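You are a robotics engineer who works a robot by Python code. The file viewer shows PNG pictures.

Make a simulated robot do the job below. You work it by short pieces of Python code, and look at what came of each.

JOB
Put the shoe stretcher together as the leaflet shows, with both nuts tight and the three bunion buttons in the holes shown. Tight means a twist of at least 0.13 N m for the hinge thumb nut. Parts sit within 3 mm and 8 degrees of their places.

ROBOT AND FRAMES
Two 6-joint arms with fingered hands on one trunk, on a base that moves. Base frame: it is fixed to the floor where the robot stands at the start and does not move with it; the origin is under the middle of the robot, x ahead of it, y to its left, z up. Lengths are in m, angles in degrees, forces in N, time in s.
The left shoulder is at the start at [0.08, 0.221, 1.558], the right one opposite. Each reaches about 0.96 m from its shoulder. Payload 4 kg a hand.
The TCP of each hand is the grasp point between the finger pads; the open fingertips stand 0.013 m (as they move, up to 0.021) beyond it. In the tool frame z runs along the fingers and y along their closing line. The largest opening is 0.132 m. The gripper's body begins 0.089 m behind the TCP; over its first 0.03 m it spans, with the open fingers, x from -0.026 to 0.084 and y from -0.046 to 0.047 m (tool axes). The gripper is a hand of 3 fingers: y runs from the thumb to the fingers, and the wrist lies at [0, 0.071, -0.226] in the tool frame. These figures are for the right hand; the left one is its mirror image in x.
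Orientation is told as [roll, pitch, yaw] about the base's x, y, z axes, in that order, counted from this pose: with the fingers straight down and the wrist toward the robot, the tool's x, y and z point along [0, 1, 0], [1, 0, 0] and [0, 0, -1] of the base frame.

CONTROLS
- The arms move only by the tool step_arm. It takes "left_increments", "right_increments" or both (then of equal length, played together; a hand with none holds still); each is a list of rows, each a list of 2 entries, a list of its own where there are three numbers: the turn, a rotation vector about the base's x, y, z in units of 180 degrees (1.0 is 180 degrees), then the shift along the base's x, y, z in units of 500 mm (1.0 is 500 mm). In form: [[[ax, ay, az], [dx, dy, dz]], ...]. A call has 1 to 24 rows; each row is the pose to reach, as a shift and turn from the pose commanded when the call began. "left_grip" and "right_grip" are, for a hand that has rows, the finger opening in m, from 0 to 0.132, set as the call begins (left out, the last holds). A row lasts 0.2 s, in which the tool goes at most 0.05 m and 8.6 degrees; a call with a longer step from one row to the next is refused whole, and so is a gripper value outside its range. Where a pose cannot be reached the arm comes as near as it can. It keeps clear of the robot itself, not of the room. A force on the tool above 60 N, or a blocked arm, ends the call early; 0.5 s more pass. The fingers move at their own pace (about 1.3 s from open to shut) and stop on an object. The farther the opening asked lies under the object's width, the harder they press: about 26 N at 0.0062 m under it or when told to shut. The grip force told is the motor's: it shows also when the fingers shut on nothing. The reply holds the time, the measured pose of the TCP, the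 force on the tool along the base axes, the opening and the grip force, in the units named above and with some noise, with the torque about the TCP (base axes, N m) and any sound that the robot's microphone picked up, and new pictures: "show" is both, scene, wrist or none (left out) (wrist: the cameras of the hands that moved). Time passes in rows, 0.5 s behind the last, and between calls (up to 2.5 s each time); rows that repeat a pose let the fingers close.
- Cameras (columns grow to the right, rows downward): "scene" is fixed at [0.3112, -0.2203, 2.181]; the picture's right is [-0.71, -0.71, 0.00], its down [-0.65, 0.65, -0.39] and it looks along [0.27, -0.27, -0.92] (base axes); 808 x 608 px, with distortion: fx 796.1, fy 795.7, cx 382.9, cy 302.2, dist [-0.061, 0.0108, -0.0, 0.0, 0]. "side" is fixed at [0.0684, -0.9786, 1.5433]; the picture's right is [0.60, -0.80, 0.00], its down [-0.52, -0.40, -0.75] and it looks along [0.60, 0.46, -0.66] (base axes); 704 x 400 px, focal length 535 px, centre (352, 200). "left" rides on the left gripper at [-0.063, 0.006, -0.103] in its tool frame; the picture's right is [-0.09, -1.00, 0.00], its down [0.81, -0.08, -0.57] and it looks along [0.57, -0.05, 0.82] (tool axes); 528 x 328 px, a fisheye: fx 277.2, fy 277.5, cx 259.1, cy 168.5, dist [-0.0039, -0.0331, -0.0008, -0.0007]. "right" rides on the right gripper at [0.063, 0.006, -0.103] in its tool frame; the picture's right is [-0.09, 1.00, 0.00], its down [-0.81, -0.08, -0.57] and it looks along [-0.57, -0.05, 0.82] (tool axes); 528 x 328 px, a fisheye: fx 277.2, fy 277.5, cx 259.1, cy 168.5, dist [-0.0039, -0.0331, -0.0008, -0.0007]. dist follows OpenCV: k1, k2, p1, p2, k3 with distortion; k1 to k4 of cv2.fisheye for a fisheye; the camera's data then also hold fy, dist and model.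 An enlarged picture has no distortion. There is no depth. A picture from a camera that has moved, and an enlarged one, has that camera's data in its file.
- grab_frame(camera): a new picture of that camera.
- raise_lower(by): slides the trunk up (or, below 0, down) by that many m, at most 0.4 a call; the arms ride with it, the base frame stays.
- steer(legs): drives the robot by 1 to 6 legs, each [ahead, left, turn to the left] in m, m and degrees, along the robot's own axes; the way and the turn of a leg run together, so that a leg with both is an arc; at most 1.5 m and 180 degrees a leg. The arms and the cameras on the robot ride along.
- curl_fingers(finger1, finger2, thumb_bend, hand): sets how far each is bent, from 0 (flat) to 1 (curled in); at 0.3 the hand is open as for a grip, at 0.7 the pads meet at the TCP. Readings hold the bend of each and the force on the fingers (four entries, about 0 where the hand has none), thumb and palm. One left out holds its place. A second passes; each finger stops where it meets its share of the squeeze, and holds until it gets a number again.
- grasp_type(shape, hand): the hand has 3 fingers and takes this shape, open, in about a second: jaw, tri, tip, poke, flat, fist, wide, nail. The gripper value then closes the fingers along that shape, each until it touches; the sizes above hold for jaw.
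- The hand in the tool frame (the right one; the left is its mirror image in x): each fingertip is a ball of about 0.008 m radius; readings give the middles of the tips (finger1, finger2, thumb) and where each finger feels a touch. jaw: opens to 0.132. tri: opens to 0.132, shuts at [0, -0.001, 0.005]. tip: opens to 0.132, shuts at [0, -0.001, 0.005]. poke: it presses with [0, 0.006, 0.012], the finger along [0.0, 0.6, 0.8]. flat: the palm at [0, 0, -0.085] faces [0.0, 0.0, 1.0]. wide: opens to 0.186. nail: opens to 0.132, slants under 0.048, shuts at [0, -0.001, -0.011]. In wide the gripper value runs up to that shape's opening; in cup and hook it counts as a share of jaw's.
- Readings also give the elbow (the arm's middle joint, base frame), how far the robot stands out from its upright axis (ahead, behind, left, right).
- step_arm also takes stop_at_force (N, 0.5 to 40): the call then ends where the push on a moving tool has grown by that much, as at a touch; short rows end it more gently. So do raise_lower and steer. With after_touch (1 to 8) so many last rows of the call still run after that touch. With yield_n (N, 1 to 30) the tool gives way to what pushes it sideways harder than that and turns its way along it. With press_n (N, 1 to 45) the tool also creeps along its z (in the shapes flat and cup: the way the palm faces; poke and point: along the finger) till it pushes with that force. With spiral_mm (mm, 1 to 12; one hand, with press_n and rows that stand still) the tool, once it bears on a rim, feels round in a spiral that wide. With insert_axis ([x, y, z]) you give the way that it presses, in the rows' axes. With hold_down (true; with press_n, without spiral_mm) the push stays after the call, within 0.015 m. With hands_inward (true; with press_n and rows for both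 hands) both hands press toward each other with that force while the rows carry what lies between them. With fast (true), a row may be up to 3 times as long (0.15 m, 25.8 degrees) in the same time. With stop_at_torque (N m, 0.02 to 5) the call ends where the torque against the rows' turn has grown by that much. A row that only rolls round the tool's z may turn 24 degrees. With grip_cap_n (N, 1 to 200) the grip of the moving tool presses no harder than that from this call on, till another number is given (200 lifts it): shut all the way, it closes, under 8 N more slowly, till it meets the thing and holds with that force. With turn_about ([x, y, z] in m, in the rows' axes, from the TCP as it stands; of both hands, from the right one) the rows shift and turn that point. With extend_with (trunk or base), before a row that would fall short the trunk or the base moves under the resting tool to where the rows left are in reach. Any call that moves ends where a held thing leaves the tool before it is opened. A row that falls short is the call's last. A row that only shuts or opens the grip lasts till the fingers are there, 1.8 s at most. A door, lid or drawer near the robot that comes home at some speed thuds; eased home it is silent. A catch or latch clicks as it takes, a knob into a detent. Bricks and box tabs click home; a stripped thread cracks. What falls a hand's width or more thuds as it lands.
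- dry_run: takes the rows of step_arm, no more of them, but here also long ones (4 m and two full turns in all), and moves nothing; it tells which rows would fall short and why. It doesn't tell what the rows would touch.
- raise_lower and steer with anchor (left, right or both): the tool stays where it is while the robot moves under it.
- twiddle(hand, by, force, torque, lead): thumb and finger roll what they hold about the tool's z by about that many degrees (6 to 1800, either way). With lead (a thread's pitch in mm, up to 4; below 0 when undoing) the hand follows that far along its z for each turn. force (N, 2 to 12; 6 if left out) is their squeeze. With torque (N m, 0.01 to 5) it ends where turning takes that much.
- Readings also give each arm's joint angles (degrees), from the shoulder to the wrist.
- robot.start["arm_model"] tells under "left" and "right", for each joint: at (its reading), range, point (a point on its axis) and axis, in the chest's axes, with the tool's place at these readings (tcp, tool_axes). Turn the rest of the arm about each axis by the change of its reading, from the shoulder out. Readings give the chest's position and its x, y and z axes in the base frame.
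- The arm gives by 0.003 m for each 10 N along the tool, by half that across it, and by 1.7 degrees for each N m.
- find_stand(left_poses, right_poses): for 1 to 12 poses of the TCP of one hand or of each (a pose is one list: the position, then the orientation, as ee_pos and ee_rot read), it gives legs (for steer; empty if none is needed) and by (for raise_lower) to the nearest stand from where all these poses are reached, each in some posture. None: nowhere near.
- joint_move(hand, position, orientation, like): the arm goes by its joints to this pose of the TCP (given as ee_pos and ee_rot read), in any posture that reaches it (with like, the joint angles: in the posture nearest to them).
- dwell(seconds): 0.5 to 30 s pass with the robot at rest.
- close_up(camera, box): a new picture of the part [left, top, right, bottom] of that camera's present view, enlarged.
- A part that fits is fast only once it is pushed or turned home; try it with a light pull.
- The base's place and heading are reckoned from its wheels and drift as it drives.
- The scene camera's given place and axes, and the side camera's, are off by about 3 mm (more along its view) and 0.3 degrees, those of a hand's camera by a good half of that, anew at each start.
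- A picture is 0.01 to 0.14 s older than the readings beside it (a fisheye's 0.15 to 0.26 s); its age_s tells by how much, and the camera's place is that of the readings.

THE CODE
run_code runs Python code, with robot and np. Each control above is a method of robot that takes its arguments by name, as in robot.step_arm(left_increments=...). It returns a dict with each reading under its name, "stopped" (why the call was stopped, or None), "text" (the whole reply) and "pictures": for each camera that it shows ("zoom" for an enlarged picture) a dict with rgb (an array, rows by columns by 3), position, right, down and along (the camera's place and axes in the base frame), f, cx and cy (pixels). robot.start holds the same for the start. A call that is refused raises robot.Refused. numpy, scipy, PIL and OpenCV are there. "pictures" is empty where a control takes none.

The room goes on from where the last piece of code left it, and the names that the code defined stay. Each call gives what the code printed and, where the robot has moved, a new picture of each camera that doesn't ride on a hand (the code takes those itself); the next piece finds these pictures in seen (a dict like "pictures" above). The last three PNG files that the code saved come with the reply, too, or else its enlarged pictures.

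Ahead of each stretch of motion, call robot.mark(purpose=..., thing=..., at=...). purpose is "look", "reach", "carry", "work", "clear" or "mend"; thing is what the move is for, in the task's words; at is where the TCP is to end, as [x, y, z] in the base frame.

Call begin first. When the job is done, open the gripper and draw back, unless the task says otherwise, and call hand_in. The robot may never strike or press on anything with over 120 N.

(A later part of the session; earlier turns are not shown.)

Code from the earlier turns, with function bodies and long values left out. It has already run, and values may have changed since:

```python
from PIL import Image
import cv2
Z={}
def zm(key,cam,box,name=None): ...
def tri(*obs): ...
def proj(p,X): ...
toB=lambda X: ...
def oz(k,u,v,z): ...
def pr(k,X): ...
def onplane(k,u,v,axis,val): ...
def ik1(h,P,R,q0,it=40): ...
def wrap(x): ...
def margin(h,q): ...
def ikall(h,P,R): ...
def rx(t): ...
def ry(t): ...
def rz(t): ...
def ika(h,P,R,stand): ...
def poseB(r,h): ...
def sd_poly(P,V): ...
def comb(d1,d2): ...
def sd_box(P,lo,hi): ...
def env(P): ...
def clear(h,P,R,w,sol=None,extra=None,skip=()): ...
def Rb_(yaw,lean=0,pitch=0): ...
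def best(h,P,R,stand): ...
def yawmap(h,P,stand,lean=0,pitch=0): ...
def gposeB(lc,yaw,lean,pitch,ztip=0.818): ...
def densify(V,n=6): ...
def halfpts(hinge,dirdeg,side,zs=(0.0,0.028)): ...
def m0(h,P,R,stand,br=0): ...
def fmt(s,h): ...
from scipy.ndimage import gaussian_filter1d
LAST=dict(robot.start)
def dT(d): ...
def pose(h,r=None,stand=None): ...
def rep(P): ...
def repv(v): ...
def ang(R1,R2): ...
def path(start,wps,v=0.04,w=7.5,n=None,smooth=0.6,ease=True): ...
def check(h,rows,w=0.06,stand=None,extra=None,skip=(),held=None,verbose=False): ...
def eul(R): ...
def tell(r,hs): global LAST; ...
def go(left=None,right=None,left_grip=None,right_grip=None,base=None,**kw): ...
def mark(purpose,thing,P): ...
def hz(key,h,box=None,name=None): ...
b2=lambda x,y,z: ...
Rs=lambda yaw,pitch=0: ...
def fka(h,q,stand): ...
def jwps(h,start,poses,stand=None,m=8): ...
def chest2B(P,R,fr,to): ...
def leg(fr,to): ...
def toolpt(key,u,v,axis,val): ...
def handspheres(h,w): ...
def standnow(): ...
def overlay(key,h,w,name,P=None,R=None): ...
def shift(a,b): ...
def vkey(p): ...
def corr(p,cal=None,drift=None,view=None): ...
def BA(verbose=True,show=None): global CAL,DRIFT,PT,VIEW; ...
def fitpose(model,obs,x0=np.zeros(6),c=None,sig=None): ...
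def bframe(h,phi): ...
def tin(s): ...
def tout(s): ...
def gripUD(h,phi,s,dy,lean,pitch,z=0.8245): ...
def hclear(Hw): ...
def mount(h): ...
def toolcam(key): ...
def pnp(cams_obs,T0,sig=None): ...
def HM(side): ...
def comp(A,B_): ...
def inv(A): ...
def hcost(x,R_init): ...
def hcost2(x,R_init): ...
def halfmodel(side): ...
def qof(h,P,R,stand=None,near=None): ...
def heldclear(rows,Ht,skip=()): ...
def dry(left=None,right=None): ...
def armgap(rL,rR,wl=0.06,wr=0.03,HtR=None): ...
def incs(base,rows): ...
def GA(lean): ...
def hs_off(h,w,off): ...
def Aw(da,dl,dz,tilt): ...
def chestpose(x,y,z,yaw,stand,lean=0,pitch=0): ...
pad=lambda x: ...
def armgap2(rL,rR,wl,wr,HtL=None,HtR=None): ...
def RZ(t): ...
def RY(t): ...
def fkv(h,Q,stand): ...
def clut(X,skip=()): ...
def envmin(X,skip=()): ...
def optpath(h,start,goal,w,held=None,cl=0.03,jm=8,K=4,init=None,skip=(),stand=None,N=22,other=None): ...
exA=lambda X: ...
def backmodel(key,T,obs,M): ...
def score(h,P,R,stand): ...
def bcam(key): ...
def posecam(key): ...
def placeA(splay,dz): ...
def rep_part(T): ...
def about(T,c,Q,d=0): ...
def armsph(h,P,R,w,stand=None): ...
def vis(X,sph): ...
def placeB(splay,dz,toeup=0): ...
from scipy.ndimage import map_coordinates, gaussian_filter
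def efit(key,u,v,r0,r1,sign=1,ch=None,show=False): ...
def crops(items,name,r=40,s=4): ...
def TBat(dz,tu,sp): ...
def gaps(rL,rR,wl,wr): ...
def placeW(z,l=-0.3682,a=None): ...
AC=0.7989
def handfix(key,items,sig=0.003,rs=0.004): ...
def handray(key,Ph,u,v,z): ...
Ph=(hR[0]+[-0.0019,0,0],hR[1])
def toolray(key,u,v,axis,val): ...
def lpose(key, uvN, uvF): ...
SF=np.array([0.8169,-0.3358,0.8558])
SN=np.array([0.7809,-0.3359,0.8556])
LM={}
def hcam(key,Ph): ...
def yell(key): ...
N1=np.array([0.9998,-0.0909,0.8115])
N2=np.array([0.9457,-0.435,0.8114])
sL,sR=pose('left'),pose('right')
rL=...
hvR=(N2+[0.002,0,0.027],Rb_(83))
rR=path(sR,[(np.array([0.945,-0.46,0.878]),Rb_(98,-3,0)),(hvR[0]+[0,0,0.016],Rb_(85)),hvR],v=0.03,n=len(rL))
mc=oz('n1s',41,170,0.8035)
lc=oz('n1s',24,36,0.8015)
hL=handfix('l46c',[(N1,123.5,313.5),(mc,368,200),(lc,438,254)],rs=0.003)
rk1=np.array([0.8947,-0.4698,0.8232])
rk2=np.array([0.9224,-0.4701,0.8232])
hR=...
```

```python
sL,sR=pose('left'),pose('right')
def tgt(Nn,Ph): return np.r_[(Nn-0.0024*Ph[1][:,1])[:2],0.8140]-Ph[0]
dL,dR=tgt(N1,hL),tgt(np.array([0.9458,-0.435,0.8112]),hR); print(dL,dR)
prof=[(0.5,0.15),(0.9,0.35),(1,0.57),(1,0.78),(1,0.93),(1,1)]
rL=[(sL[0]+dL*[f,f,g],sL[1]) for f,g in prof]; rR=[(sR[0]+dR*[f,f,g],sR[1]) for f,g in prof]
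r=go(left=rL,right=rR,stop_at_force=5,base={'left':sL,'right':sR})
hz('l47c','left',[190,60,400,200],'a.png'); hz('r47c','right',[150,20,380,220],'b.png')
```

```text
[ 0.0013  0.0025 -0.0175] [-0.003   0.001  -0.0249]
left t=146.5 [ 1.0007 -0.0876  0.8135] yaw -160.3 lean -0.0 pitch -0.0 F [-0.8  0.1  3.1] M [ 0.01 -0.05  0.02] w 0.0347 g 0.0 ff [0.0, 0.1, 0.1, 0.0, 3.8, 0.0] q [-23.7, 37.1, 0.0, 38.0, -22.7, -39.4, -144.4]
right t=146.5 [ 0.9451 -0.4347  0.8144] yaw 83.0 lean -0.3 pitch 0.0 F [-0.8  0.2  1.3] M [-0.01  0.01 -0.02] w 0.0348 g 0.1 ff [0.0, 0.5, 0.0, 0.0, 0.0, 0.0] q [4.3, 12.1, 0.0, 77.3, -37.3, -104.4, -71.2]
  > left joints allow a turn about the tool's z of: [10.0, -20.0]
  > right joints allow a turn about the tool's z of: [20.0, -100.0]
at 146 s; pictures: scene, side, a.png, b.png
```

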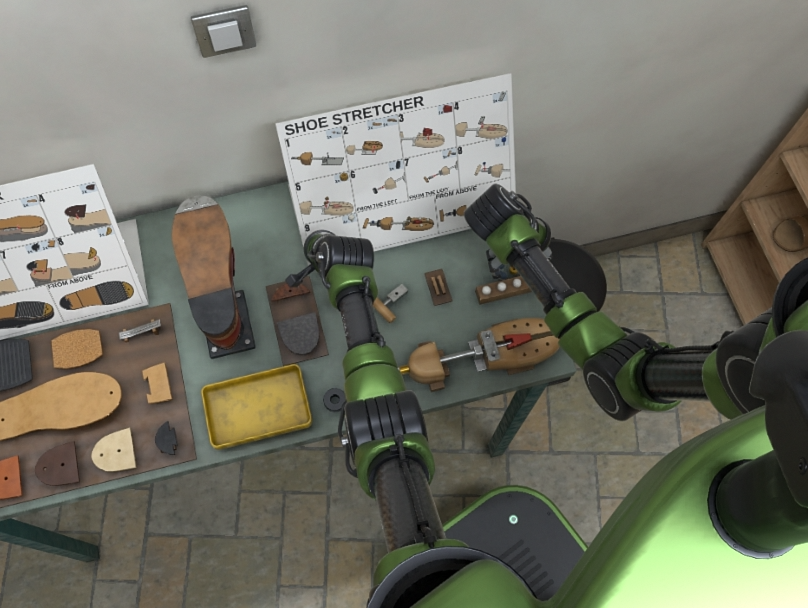

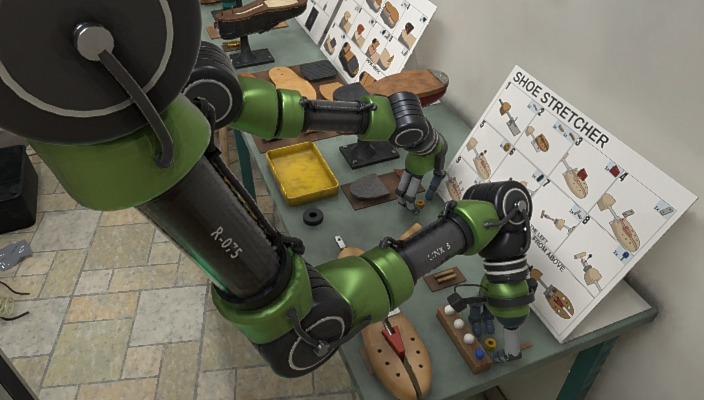

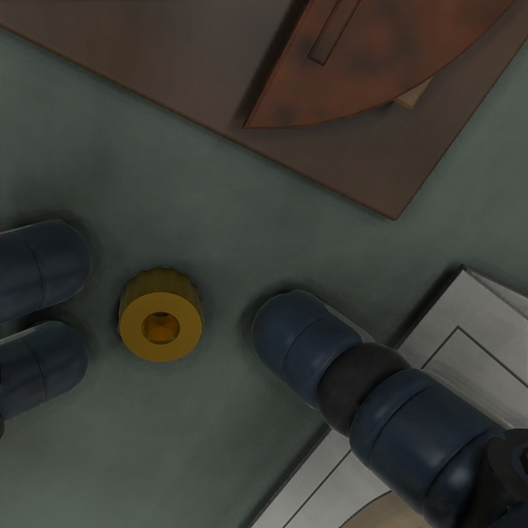

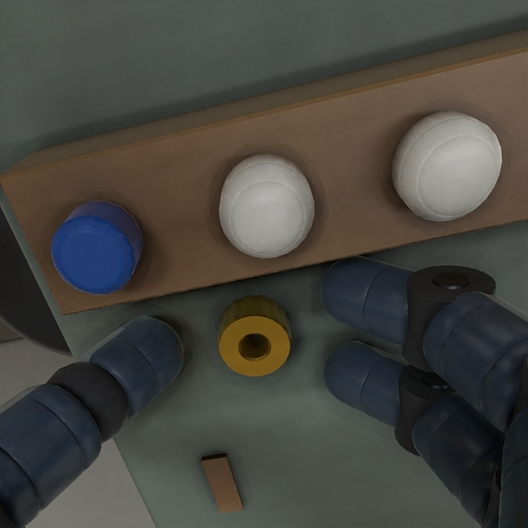

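```python
sL,sR=pose('left'),pose('right')
r=go(left=[(sL[0]+[0,0,0.0008],sL[1])]*6,right=[(sR[0]+[0,0,0.0002],sR[1])]*6,left_grip=0.0,right_grip=0.0,grip_cap_n=7,base={'left':sL,'right':sR})
print(LAST['left_fingertips'],LAST['right_fingertips'])
hz('l48c','left',[190,80,340,210],'a.png'); hz('r48c','right',[190,80,340,210],'b.png')
```

```text
left t=149.0 [ 1.0011 -0.0874  0.8133] yaw -160.3 lean -0.0 pitch -0.1 F [ 0.5 -1.7  3.5] M [ 0.   -0.04  0.02] w 0.0104 g 7.3 ff [3.1, 3.5, 0.0, 0.0, 8.3, 0.0] q [-23.7, 37.0, 0.0, 38.2, -22.8, -39.5, -144.4]
right t=149.0 [ 0.9452 -0.4349  0.814 ] yaw 83.0 lean -0.2 pitch 0.2 F [ 0.6  0.9 -0.1] M [0.   0.   0.02] w 0.0099 g 6.9 ff [3.1, 2.5, 0.1, 0.0, 5.3, 0.1] q [4.3, 12.1, 0.0, 77.3, -37.3, -104.4, -71.2]
  > left joints allow a turn about the tool's z of: [10.0, -20.0]
  > right joints allow a turn about the tool's z of: [20.0, -100.0]
[[-0.0117, 0.0134, 0.0052], [0.0122, 0.0136, 0.0046], [0.0, -0.0119, 0.003]] [[0.0129, 0.0102, 0.0051], [-0.0116, 0.0126, 0.0051], [0.0003, -0.0128, 0.0027]]
at 149 s; pictures: scene, side, a.png, b.png
```

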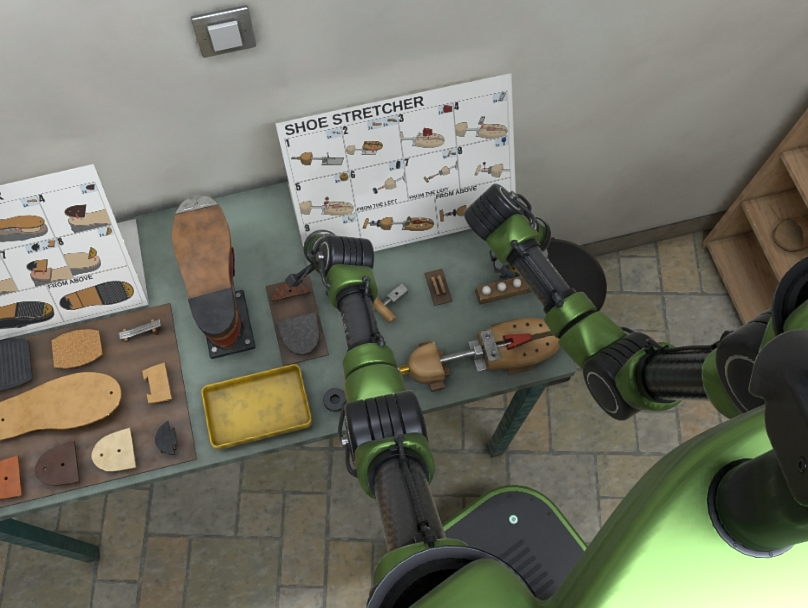

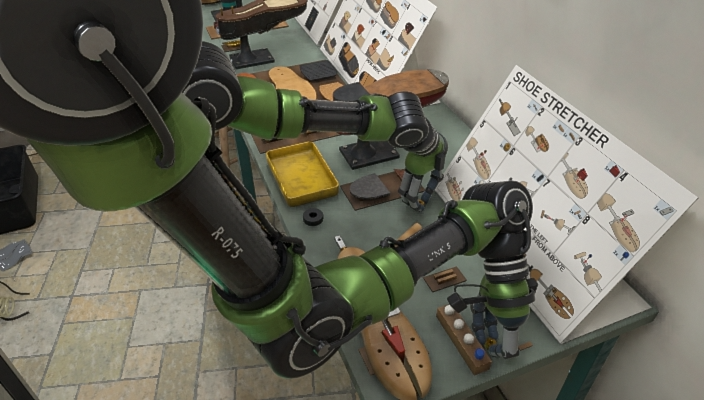

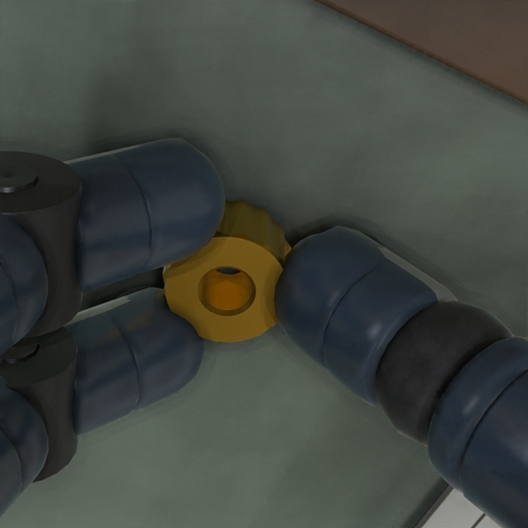

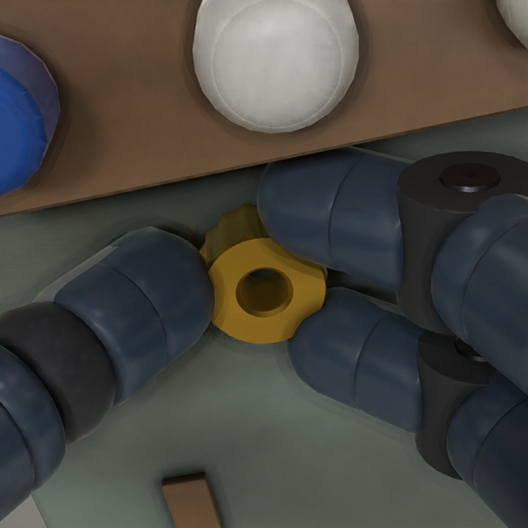

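```python
sL,sR=pose('left'),pose('right')
nR=toolray('r48c',265,290,2,0.003); nL=toolray('l48c',227,290,2,0.003); print(nR,nL)
Rh=Rb_(182); hvR=(np.r_[(SF-Rh@nR)[:2],0.8745]-[0.0005,-0.001,0],Rh)
rR=path(sR,[(sR[0]+[0.001,0,0.035],Rb_(85)),(np.array([0.925,-0.41,0.885]),Rb_(112,0,-2)),(np.array([0.845,-0.35,0.895]),Rb_(165,0,-1)),(hvR[0]+[0,0,0.012],Rh),hvR],v=0.03,w=7.8,smooth=0.5)
wL=(np.array([0.915,-0.10,0.865]),Rb_(200,10,0))
rL=path(sL,[(sL[0]+[-0.003,0,0.03],sL[1]),wL],n=len(rR)-4)
rR=[(sR[0]+[0,0,0.004],sR[1])]+rR; rL=[(sL[0]+[0,0,0.004],sL[1])]+rL
check('left',rL,0.012,extra=clut); check('right',rR,0.012,extra=clut)
print(gaps(rL,rR,0.012,0.012)); print(np.array([p for p,_ in rR]).round(3))
print([gaps([wL],[(hvR[0]-[0,0,0.02],Rb_(y))],0.012,0.02)[0] for y in (90,105,120,150,180,200)])
dry(rL,rR)
```

```text
[-0.001   0.0032  0.003 ] [0.0007 0.0034 0.003 ]
left 13 rows; margin 17, min elbow 37, max dq 5, clearance (0.0047, 'table', 16, 0) end q [ -21.   18.   78.   -6.  -59. -155.]
right 17 rows; margin 9, min elbow 77, max dq 6, clearance (0.0029, 'rack', 15, 1) end q [ -13.  -15.  116.  -21.  -67. -147.]
[0.151 0.151 0.149 0.144 0.14  0.139 0.139 0.14  0.141 0.144 0.147 0.15  0.154 0.159 0.165 0.166 0.169]
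[[ 0.945 -0.435  0.818]
 [ 0.946 -0.435  0.829]
 [ 0.944 -0.432  0.851]
 [ 0.938 -0.426  0.862]
 [ 0.933 -0.419  0.872]
 [ 0.926 -0.412  0.881]
 [ 0.917 -0.404  0.886]
 [ 0.906 -0.396  0.887]
 [ 0.895 -0.387  0.889]
 [ 0.884 -0.379  0.89 ]
 [ 0.872 -0.371  0.892]
 [ 0.861 -0.362  0.893]
 [ 0.85  -0.354  0.894]
 [ 0.839 -0.347  0.893]
 [ 0.828 -0.34   0.889]
 [ 0.822 -0.337  0.881]
 [ 0.82  -0.336  0.875]]
[np.float64(0.079), np.float64(0.085), np.float64(0.097), np.float64(0.13), np.float64(0.166), np.float64(0.174)]
every row is in reach
at 149 s; pictures: scene, side
```

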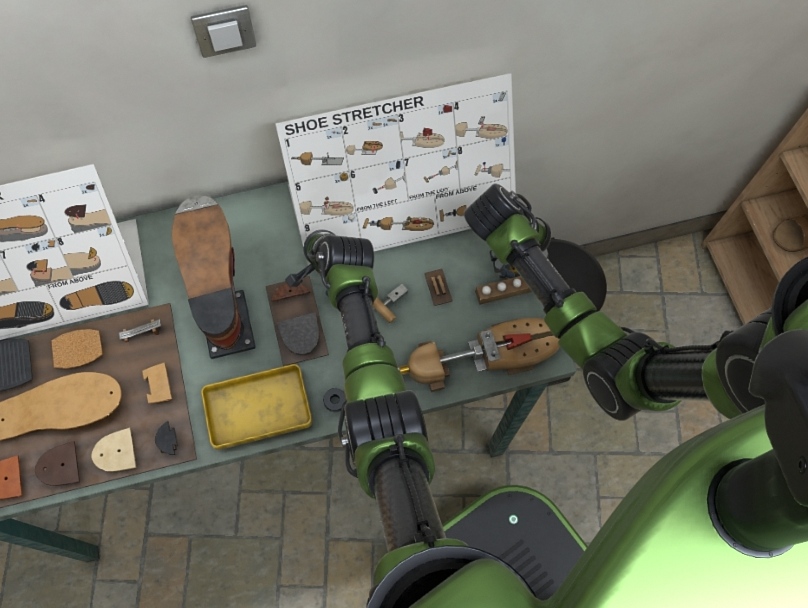

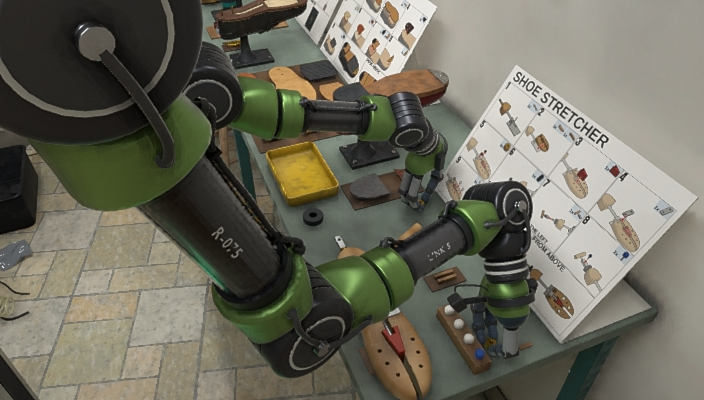

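```python
wL=(np.array([0.905,-0.13,0.865]),Rb_(200,10,0))
rL=[(sL[0]+[0,0,0.004],sL[1])]+path(sL,[(sL[0]+[-0.003,0,0.03],sL[1]),wL],n=12)
mark('carry','hinge thumb nut (far stud)',hvR[0]-[0,0,0.006])
r=go(left=rL,right=rR,base={'left':sL,'right':sR})
print(LAST['left_fingertips'],LAST['right_fingertips'])
hz('r49c','right',[170,40,360,260],'a.png'); hz('l49','left',None,'b.png'); zm('d49','side',[355,255,445,345],'c.png')
```

```text
left t=152.9 [ 0.9054 -0.1303  0.864 ] yaw -160.5 lean 10.0 pitch -0.1 F [0.  0.4 0.8] M [ 0.01 -0.02 -0.03] w 0.0103 g 7.0 ff [3.1, 3.3, 0.0, 0.1, 5.6, 0.0] q [-24.7, 15.5, 0.0, 81.0, -8.1, -59.6, -151.0]
right t=152.9 [ 0.819  -0.3348  0.8749] yaw -178.1 lean -0.2 pitch -0.4 F [-0.8  0.4 -1.1] M [-0.02 -0.02 -0.04] w 0.0098 g 6.8 ff [3.0, 2.7, 0.0, 0.0, 5.0, 0.1] q [-13.1, -15.1, 0.0, 116.6, -21.8, -67.3, -145.6]
  > left joints allow a turn about the tool's z of: [10.0, -330.0]
  > right joints allow a turn about the tool's z of: [70.0, -20.0]
[[-0.0117, 0.0134, 0.0052], [0.0122, 0.0136, 0.0046], [0.0, -0.0119, 0.003]] [[0.0129, 0.0102, 0.0051], [-0.0116, 0.0126, 0.0051], [0.0003, -0.0128, 0.0027]]
at 153 s; pictures: scene, side, a.png, b.png, c.png
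```

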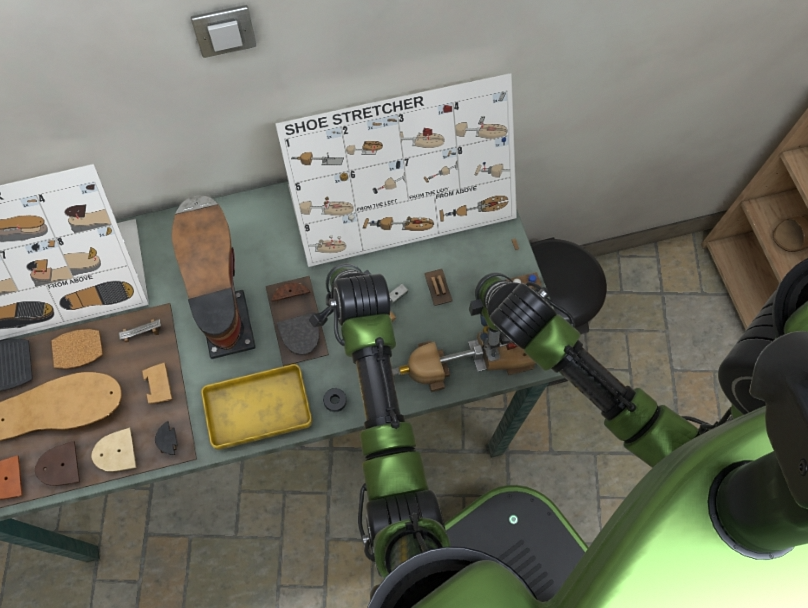

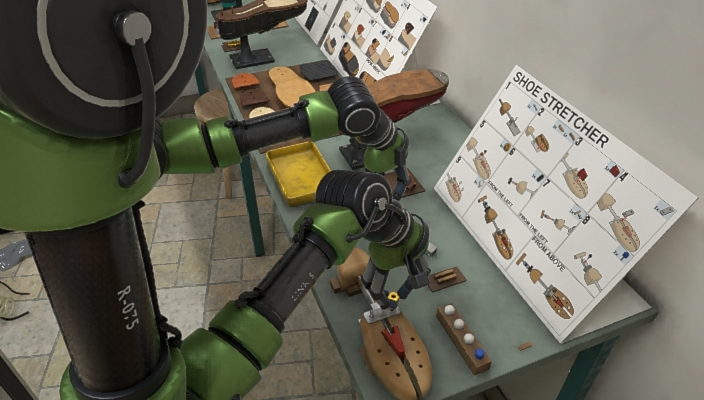

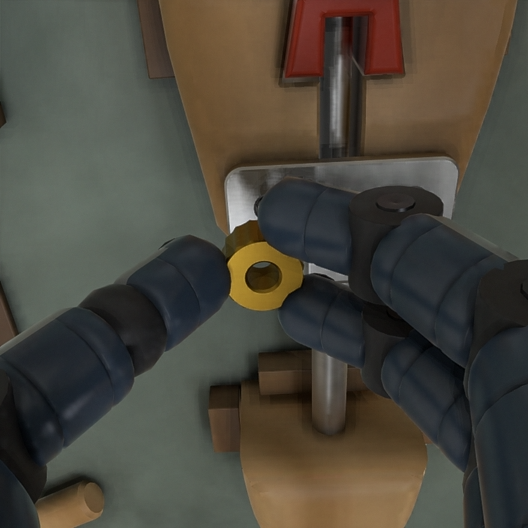

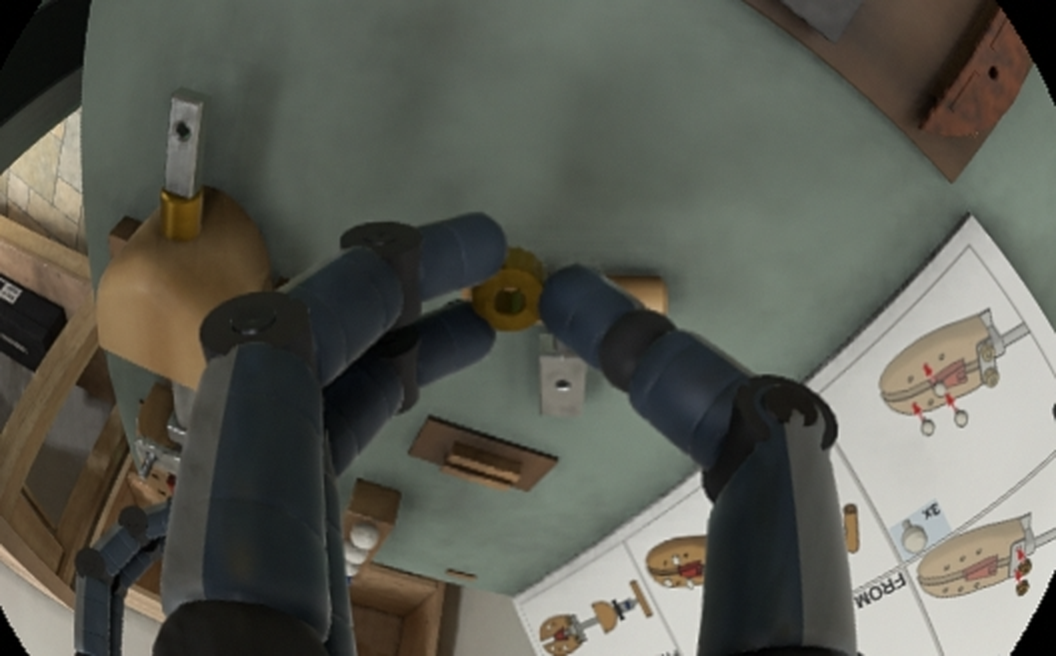

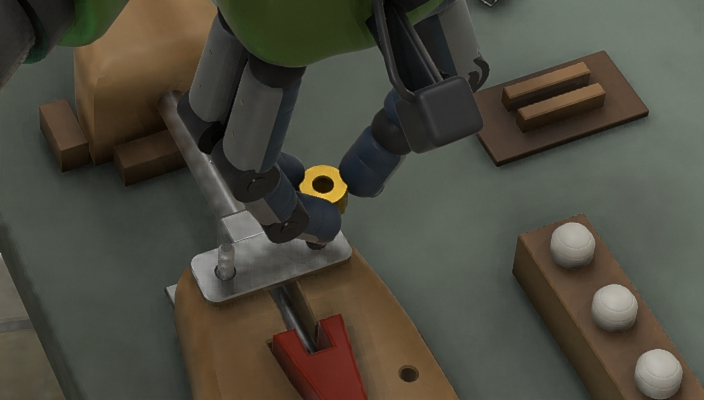

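```python
for k,(u,v) in {'wbR':(318,243),'wbL':(349,362),'wsR':(330,277),'wsL':(341,316),'wdR':(384,263),'wdL':(398,304),'wtR':(525,231),'wtL':(537,273)}.items(): LM[k]=oz('s46',u,v,0.841)
LM['padF']=oz('s46',216,163,0.8035); LM['padN']=oz('s46',339,522,0.8035)
hz('r49','right',None,'a.png'); hz('r49d','right',[225,105,305,185],'b.png'); zm('d49b','side',[380,283,410,320],'c.png')
print({k:np.round(pr('r49',LM[k])[0]*2).tolist() for k in ('wbR','wbL','wdR','wdL','wtR','wtL','padF','A1','B1','A2','B2','b1','b2')})
```

```text
{'wbR': [547.0, 123.0], 'wbL': [659.0, 129.0], 'wdR': [579.0, 72.0], 'wdL': [619.0, 72.0], 'wtR': [576.0, -55.0], 'wtL': [619.0, -52.0], 'padF': [428.0, 127.0], 'A1': [483.0, 24.0], 'B1': [699.0, 24.0], 'A2': [486.0, -62.0], 'B2': [690.0, -60.0], 'b1': [226.0, 160.0], 'b2': [208.0, 68.0]}
at 153 s; pictures: a.png, b.png, c.png
```

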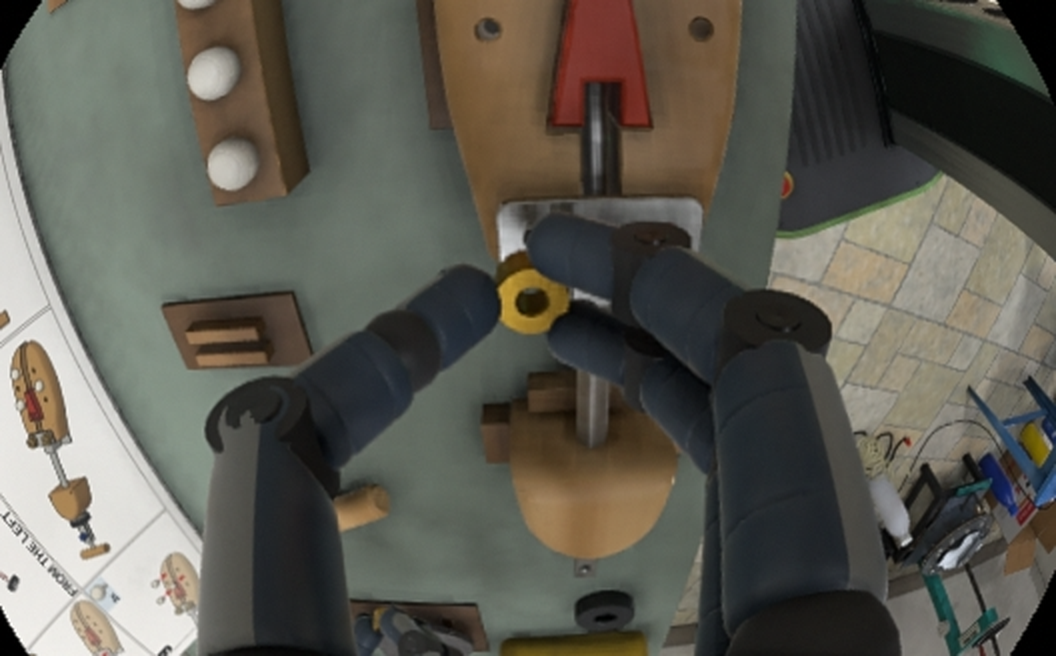

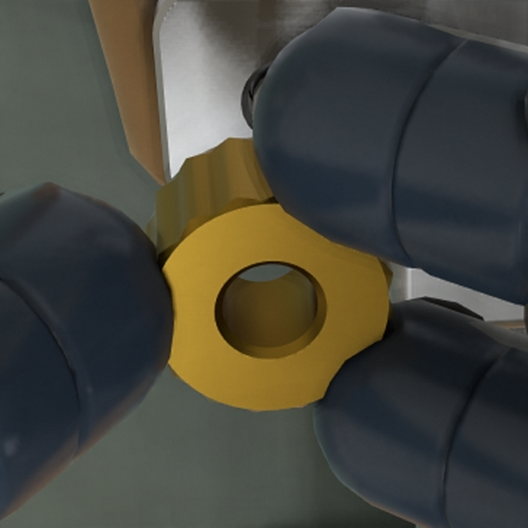

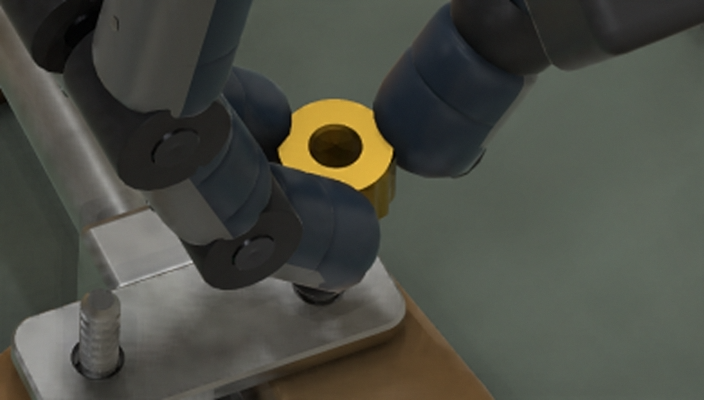

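```python
hR=handfix('r49',[(LM['wbR'],551/2,125/2),(LM['wbL'],652/2,128/2),(LM['wdR'],584/2,82/2),(LM['wdL'],623/2,82/2),(LM['padF'],430/2,128/2),(LM['A1'],487/2,29/2),(LM['B1'],701/2,28/2),(LM['b1'],232/2,163/2),(LM['b2'],213/2,73/2),(toB(PT['shank']),584/2,567/2),(toB(PT['ring']),605/2,617/2)],rs=0.003)
cr=hcam('r49d',hR); cd=bcam('d49b')
X,e=tri((cr,271,308),(cd,335,146)); print(X,e,hR[1].T@(X-hR[0]))
print('SN side',oz('d49b',100,298,0.8556),'link holes',oz('d49b',97,360,0.8412),oz('d49b',318,288,0.8412),proj(cr,np.array([[SF[0],SF[1],0.8412]])))
def circ(c,nrm,r,m=48):
    nrm=np.array(nrm,float);nrm/=np.linalg.norm(nrm); e1=np.cross(nrm,[1,0,0.01]);e1/=np.linalg.norm(e1);e2=np.cross(nrm,e1); t=np.linspace(0,2*np.pi,m)
    return np.array(c)+r*(np.cos(t)[:,None]*e1+np.sin(t)[:,None]*e2)
def overlay(key,cam,curves,name):
    im=Z[key]['rgb'].copy()
    for Cc in curves:
        uv=proj(cam,np.atleast_2d(Cc)); cv2.polylines(im,[np.round(uv*8).astype(np.int32)],False,(255,0,0),1,cv2.LINE_AA,3)
    Image.fromarray(im).save(name)
cv=[circ(X,[0,0,1],0.0088),circ(X,[0,0,1],0.004),circ(X-[0,0,0.011],[0,0,1],0.0092),circ(X-[0,0,0.0105],[0,0,1],0.0034),circ([SF[0],SF[1],0.8412],[0,0,1],0.004)]
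overlay('r49d',cr,cv,'a.png'); overlay('d49b',cd,cv,'b.png')
```

```text
pnp rms 0.65 mm, sd [0.1 0.1 0.2] [0.1 0.  0. ]
right hand at [ 0.8215 -0.3361  0.8764] yaw -178.2 lean -0.3 pitch -0.3 reading [ 0.819  -0.3348  0.8749] yaw -178.1 lean -0.2 pitch -0.4 diff [ 2.5 -1.3  1.5]
[ 0.8183 -0.3351  0.8727] [0.49, 0.49] [-0.001   0.0032  0.0037]
SN side [ 0.781  -0.336   0.8556] link holes [ 0.7808 -0.3363  0.8412] [ 0.8167 -0.3368  0.8412] [[280.1357 100.3184]]
at 153 s; pictures: a.png, b.png
```

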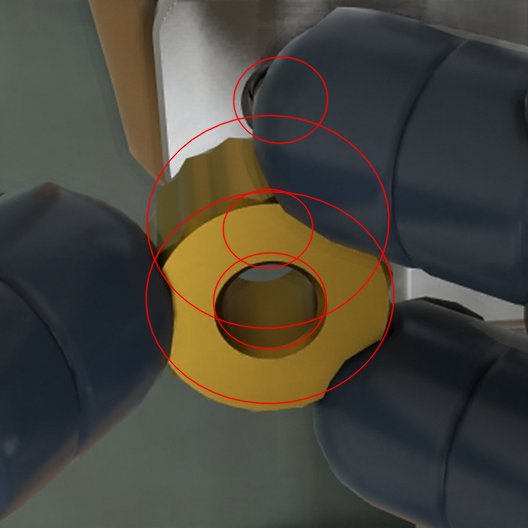

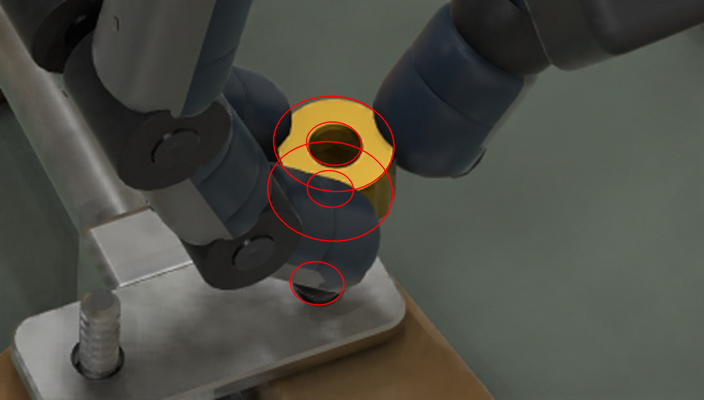

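```python
sR=pose('right'); d0=np.array([-0.002,-0.001,0])
rows=[(sR[0]+d0+[0,0,-z],sR[1]) for z in (0.002,0.004,0.0055,0.007,0.0085,0.010,0.0115,0.013,0.015,0.017)]
r=go(right=rows,stop_at_force=2.5,base={'right':sR})
print(pose('right')[0]-sR[0])
hz('r50d','right',[225,105,305,185],'a.png'); zm('d50b','side',[380,283,410,320],'b.png'); hz('l50c','left',[50,190,130,300],'c.png')
```

```text
right t=155.7 [ 0.8182 -0.3359  0.8586] yaw -178.2 lean -0.2 pitch -0.4 F [0.3 1.  2.3] M [-0.    0.02  0.01] w 0.01 g 7.3 ff [3.2, 3.5, 0.0, 0.1, 5.6, 0.1] q [-13.2, -15.7, 0.0, 114.3, -22.4, -64.6, -144.3]
  > right joints allow a turn about the tool's z of: [80.0, -20.0]
[-0.0009 -0.0011 -0.0163]
at 156 s; pictures: scene, side, a.png, b.png, c.png
```

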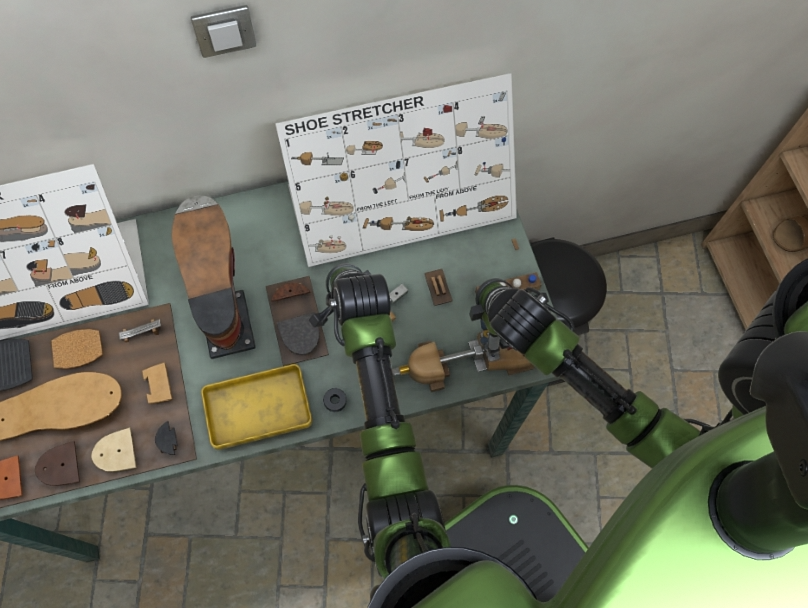

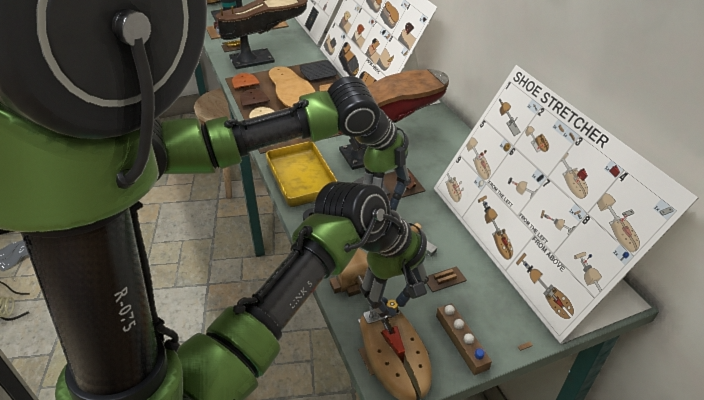

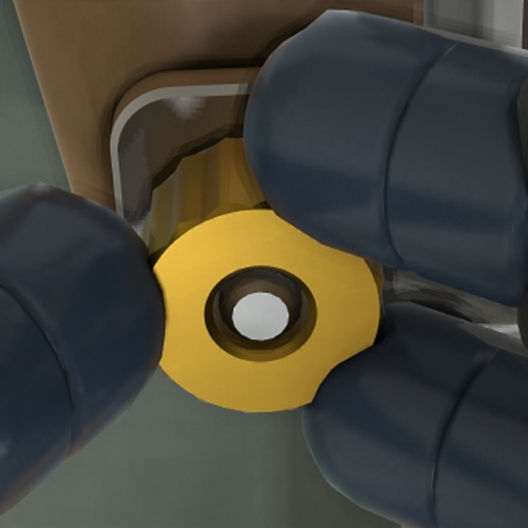

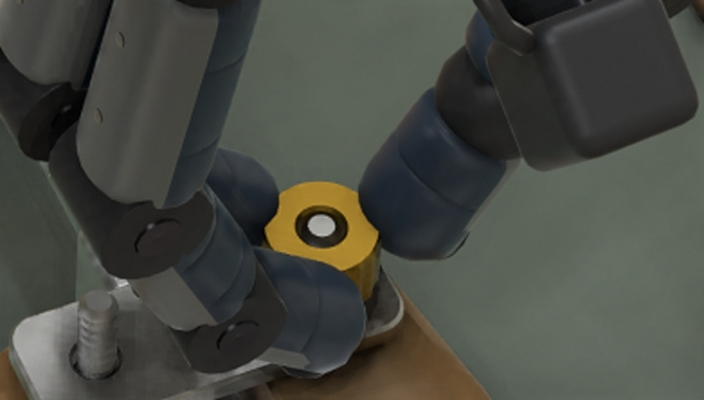

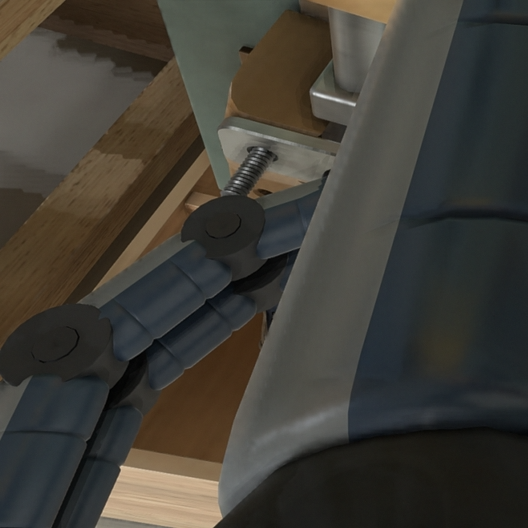

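```python
Ph42=(hR[0]*0+Ph[0],Ph[1]); c42=hcam('r42c',Ph42)
g=Z['r42c']['rgb'].astype(float).sum(2)
for Sx in (SF,SN):
    zz=np.arange(0.839,0.853,0.00005); uv=proj(c42,np.c_[np.full(len(zz),Sx[0]),np.full(len(zz),Sx[1]-0.003),zz])
    p=np.mean([map_coordinates(g,[uv[:,1],uv[:,0]+o],order=1) for o in (-4,0,4)],0); p-=gaussian_filter1d(p,30)
    ps=np.arange(0.7,2.6,0.01); A_=[abs((p*np.hanning(len(p))*np.exp(2j*np.pi*zz*1000/q_)).sum()) for q_ in ps]; print('pitch',ps[int(np.argmax(A_))])
mark('work','hinge thumb nut (far stud)',pose('right')[0]-[0,0,0.004])
r=robot.twiddle(hand='right',by=120,force=6,torque=0.17,lead=1.0); tell(r,['right']); print(LAST['right_fingertips'])
hz('r51d','right',[215,95,315,195],'a.png'); zm('d51b','side',[370,283,420,330],'b.png')
```

```text
pitch 1.0000000000000002
pitch 1.0000000000000002
right t=169.7 [ 0.8145 -0.3344  0.8578] yaw 121.9 lean -0.3 pitch -0.4 F [ 0.2  0.7 -0.6] M [0.02 0.01 0.01] w 0.0172 g 0.1 ff [0.0, 0.1, 0.0, 0.0, 0.0, 0.0] q [-19.2, -6.2, 0.0, 105.7, -40.8, -102.1, -89.7]
  > fingers rolled: 120.0
  > strokes: 2
[[0.0126, 0.0173, 0.0058], [-0.0124, 0.0169, 0.006], [-0.0002, -0.0189, 0.0037]]
at 170 s; pictures: scene, side, a.png, b.png
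```

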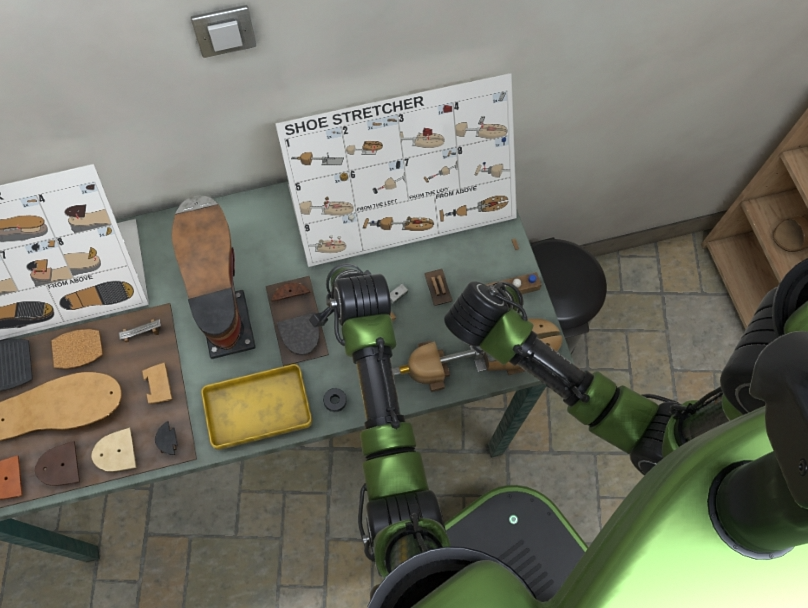

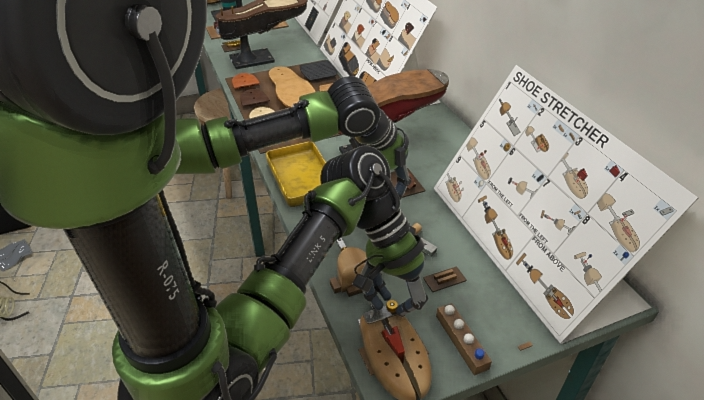

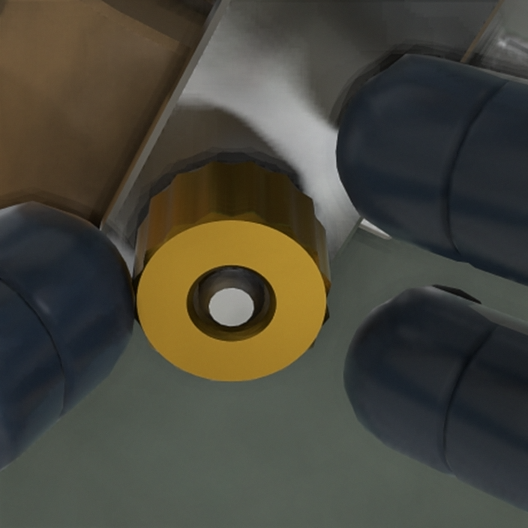

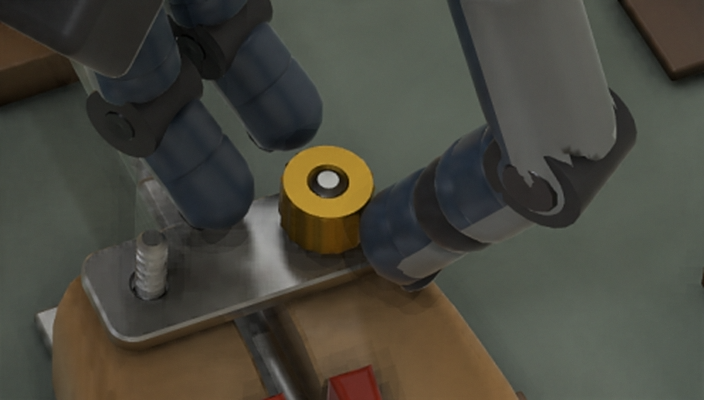

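```python
print(r['text'].split('\n')[-6:])
print('SN',oz('d51b',152,240,0.8556),'SF',oz('d51b',329,179,0.8558),'link hole N',oz('d51b',149,286,0.8412))
cd=bcam('d51b'); X=oz('d51b',329,179,0.8558)
print('nut top z',onplane('d51b',328,181.5,1,X[1]))
for zt in (0.8552,):
    cv=[circ([X[0],X[1],zt],[0,0,1],0.0084),circ([X[0],X[1],zt-0.011],[0,0,1],0.0089),circ([X[0],X[1],0.8412],[0,0,1],0.0089)]
overlay('d51b',cd,cv,'a.png')
print('nut in tool',toolray('r51d',232,307,2,0.003), pose('right')[0])
zm('s51','scene',[375,325,565,400],'b.png'); hz('l51c','left',[50,190,130,300],'c.png')
```

```text
['robot x, y, heading: [0.1538, -0.4606, -9.9]', 'stands out: [0.636, 0.29, 0.315, 0.313]', 'chest position: [0.1558, -0.4568, 1.4409]', 'chest axes: [[0.9858, -0.1678, -0.002], [0.1678, 0.9858, 0.0004], [0.0019, -0.0007, 1.0]]', 'fingers rolled: 120.0', 'strokes: 2']
SN [ 0.7803 -0.3371  0.8556] SF [ 0.8167 -0.3369  0.8558] link hole N [ 0.7802 -0.3367  0.8412]
nut top z [ 0.8165 -0.3369  0.8551]
nut in tool [-0.0015 -0.      0.003 ] [ 0.8145 -0.3344  0.8578]
at 170 s; pictures: a.png, b.png, c.png
```

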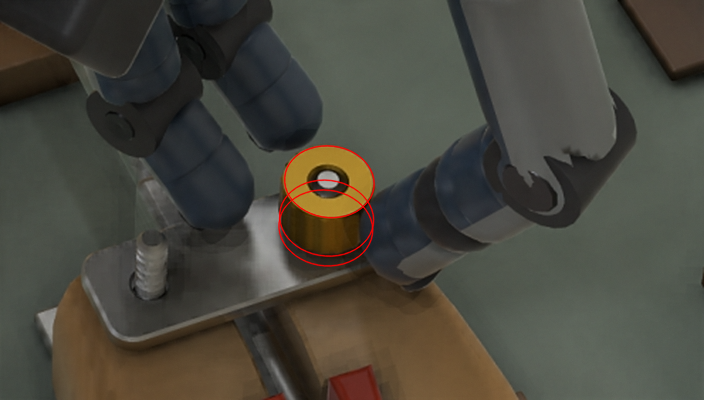

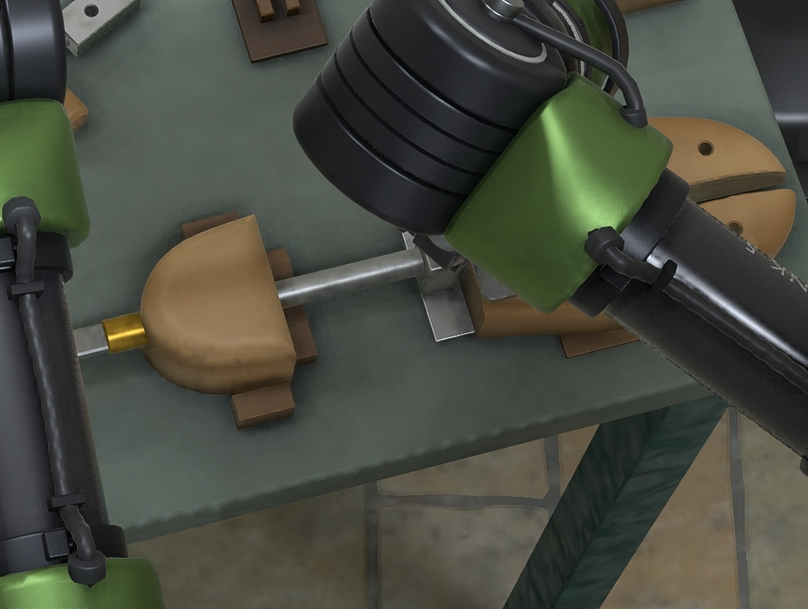

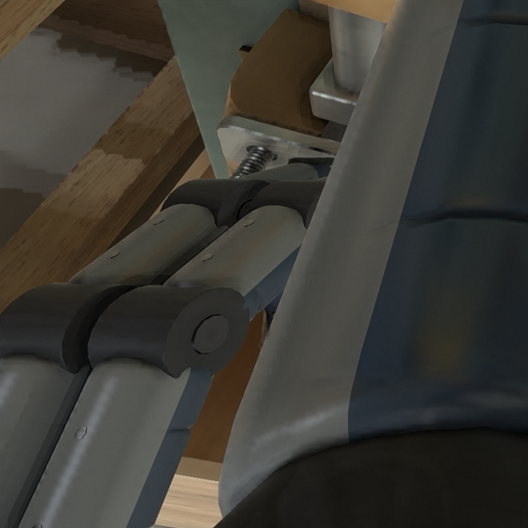

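```python
import time as _t; t0=_t.time()
r=robot.twiddle(hand='right',by=840,force=5,torque=0.17,lead=0.85); tell(r,['right']); print(LAST['right_fingertips'],_t.time()-t0)
hz('r52d','right',[215,95,315,195],'a.png'); zm('d52b','side',[370,283,420,330],'b.png')
```

```text
right t=233.4 [ 0.8161 -0.3363  0.8561] yaw 121.7 lean 0.1 pitch -2.3 F [ 0.3 -1.1  0.8] M [-0.01 -0.02 -0.05] w 0.0122 g 0.0 ff [0.3, 0.2, 0.0, 0.0, 1.7, 0.1] q [-19.9, -6.9, 0.0, 106.0, -42.1, -101.4, -88.0]
  > fingers rolled: 480.0
  > strokes: 8
[[0.0129, 0.011, 0.005], [-0.0116, 0.0116, 0.0049], [0.0, -0.0162, 0.0047]] 86.21786236763
at 233 s; pictures: scene, side, a.png, b.png
```

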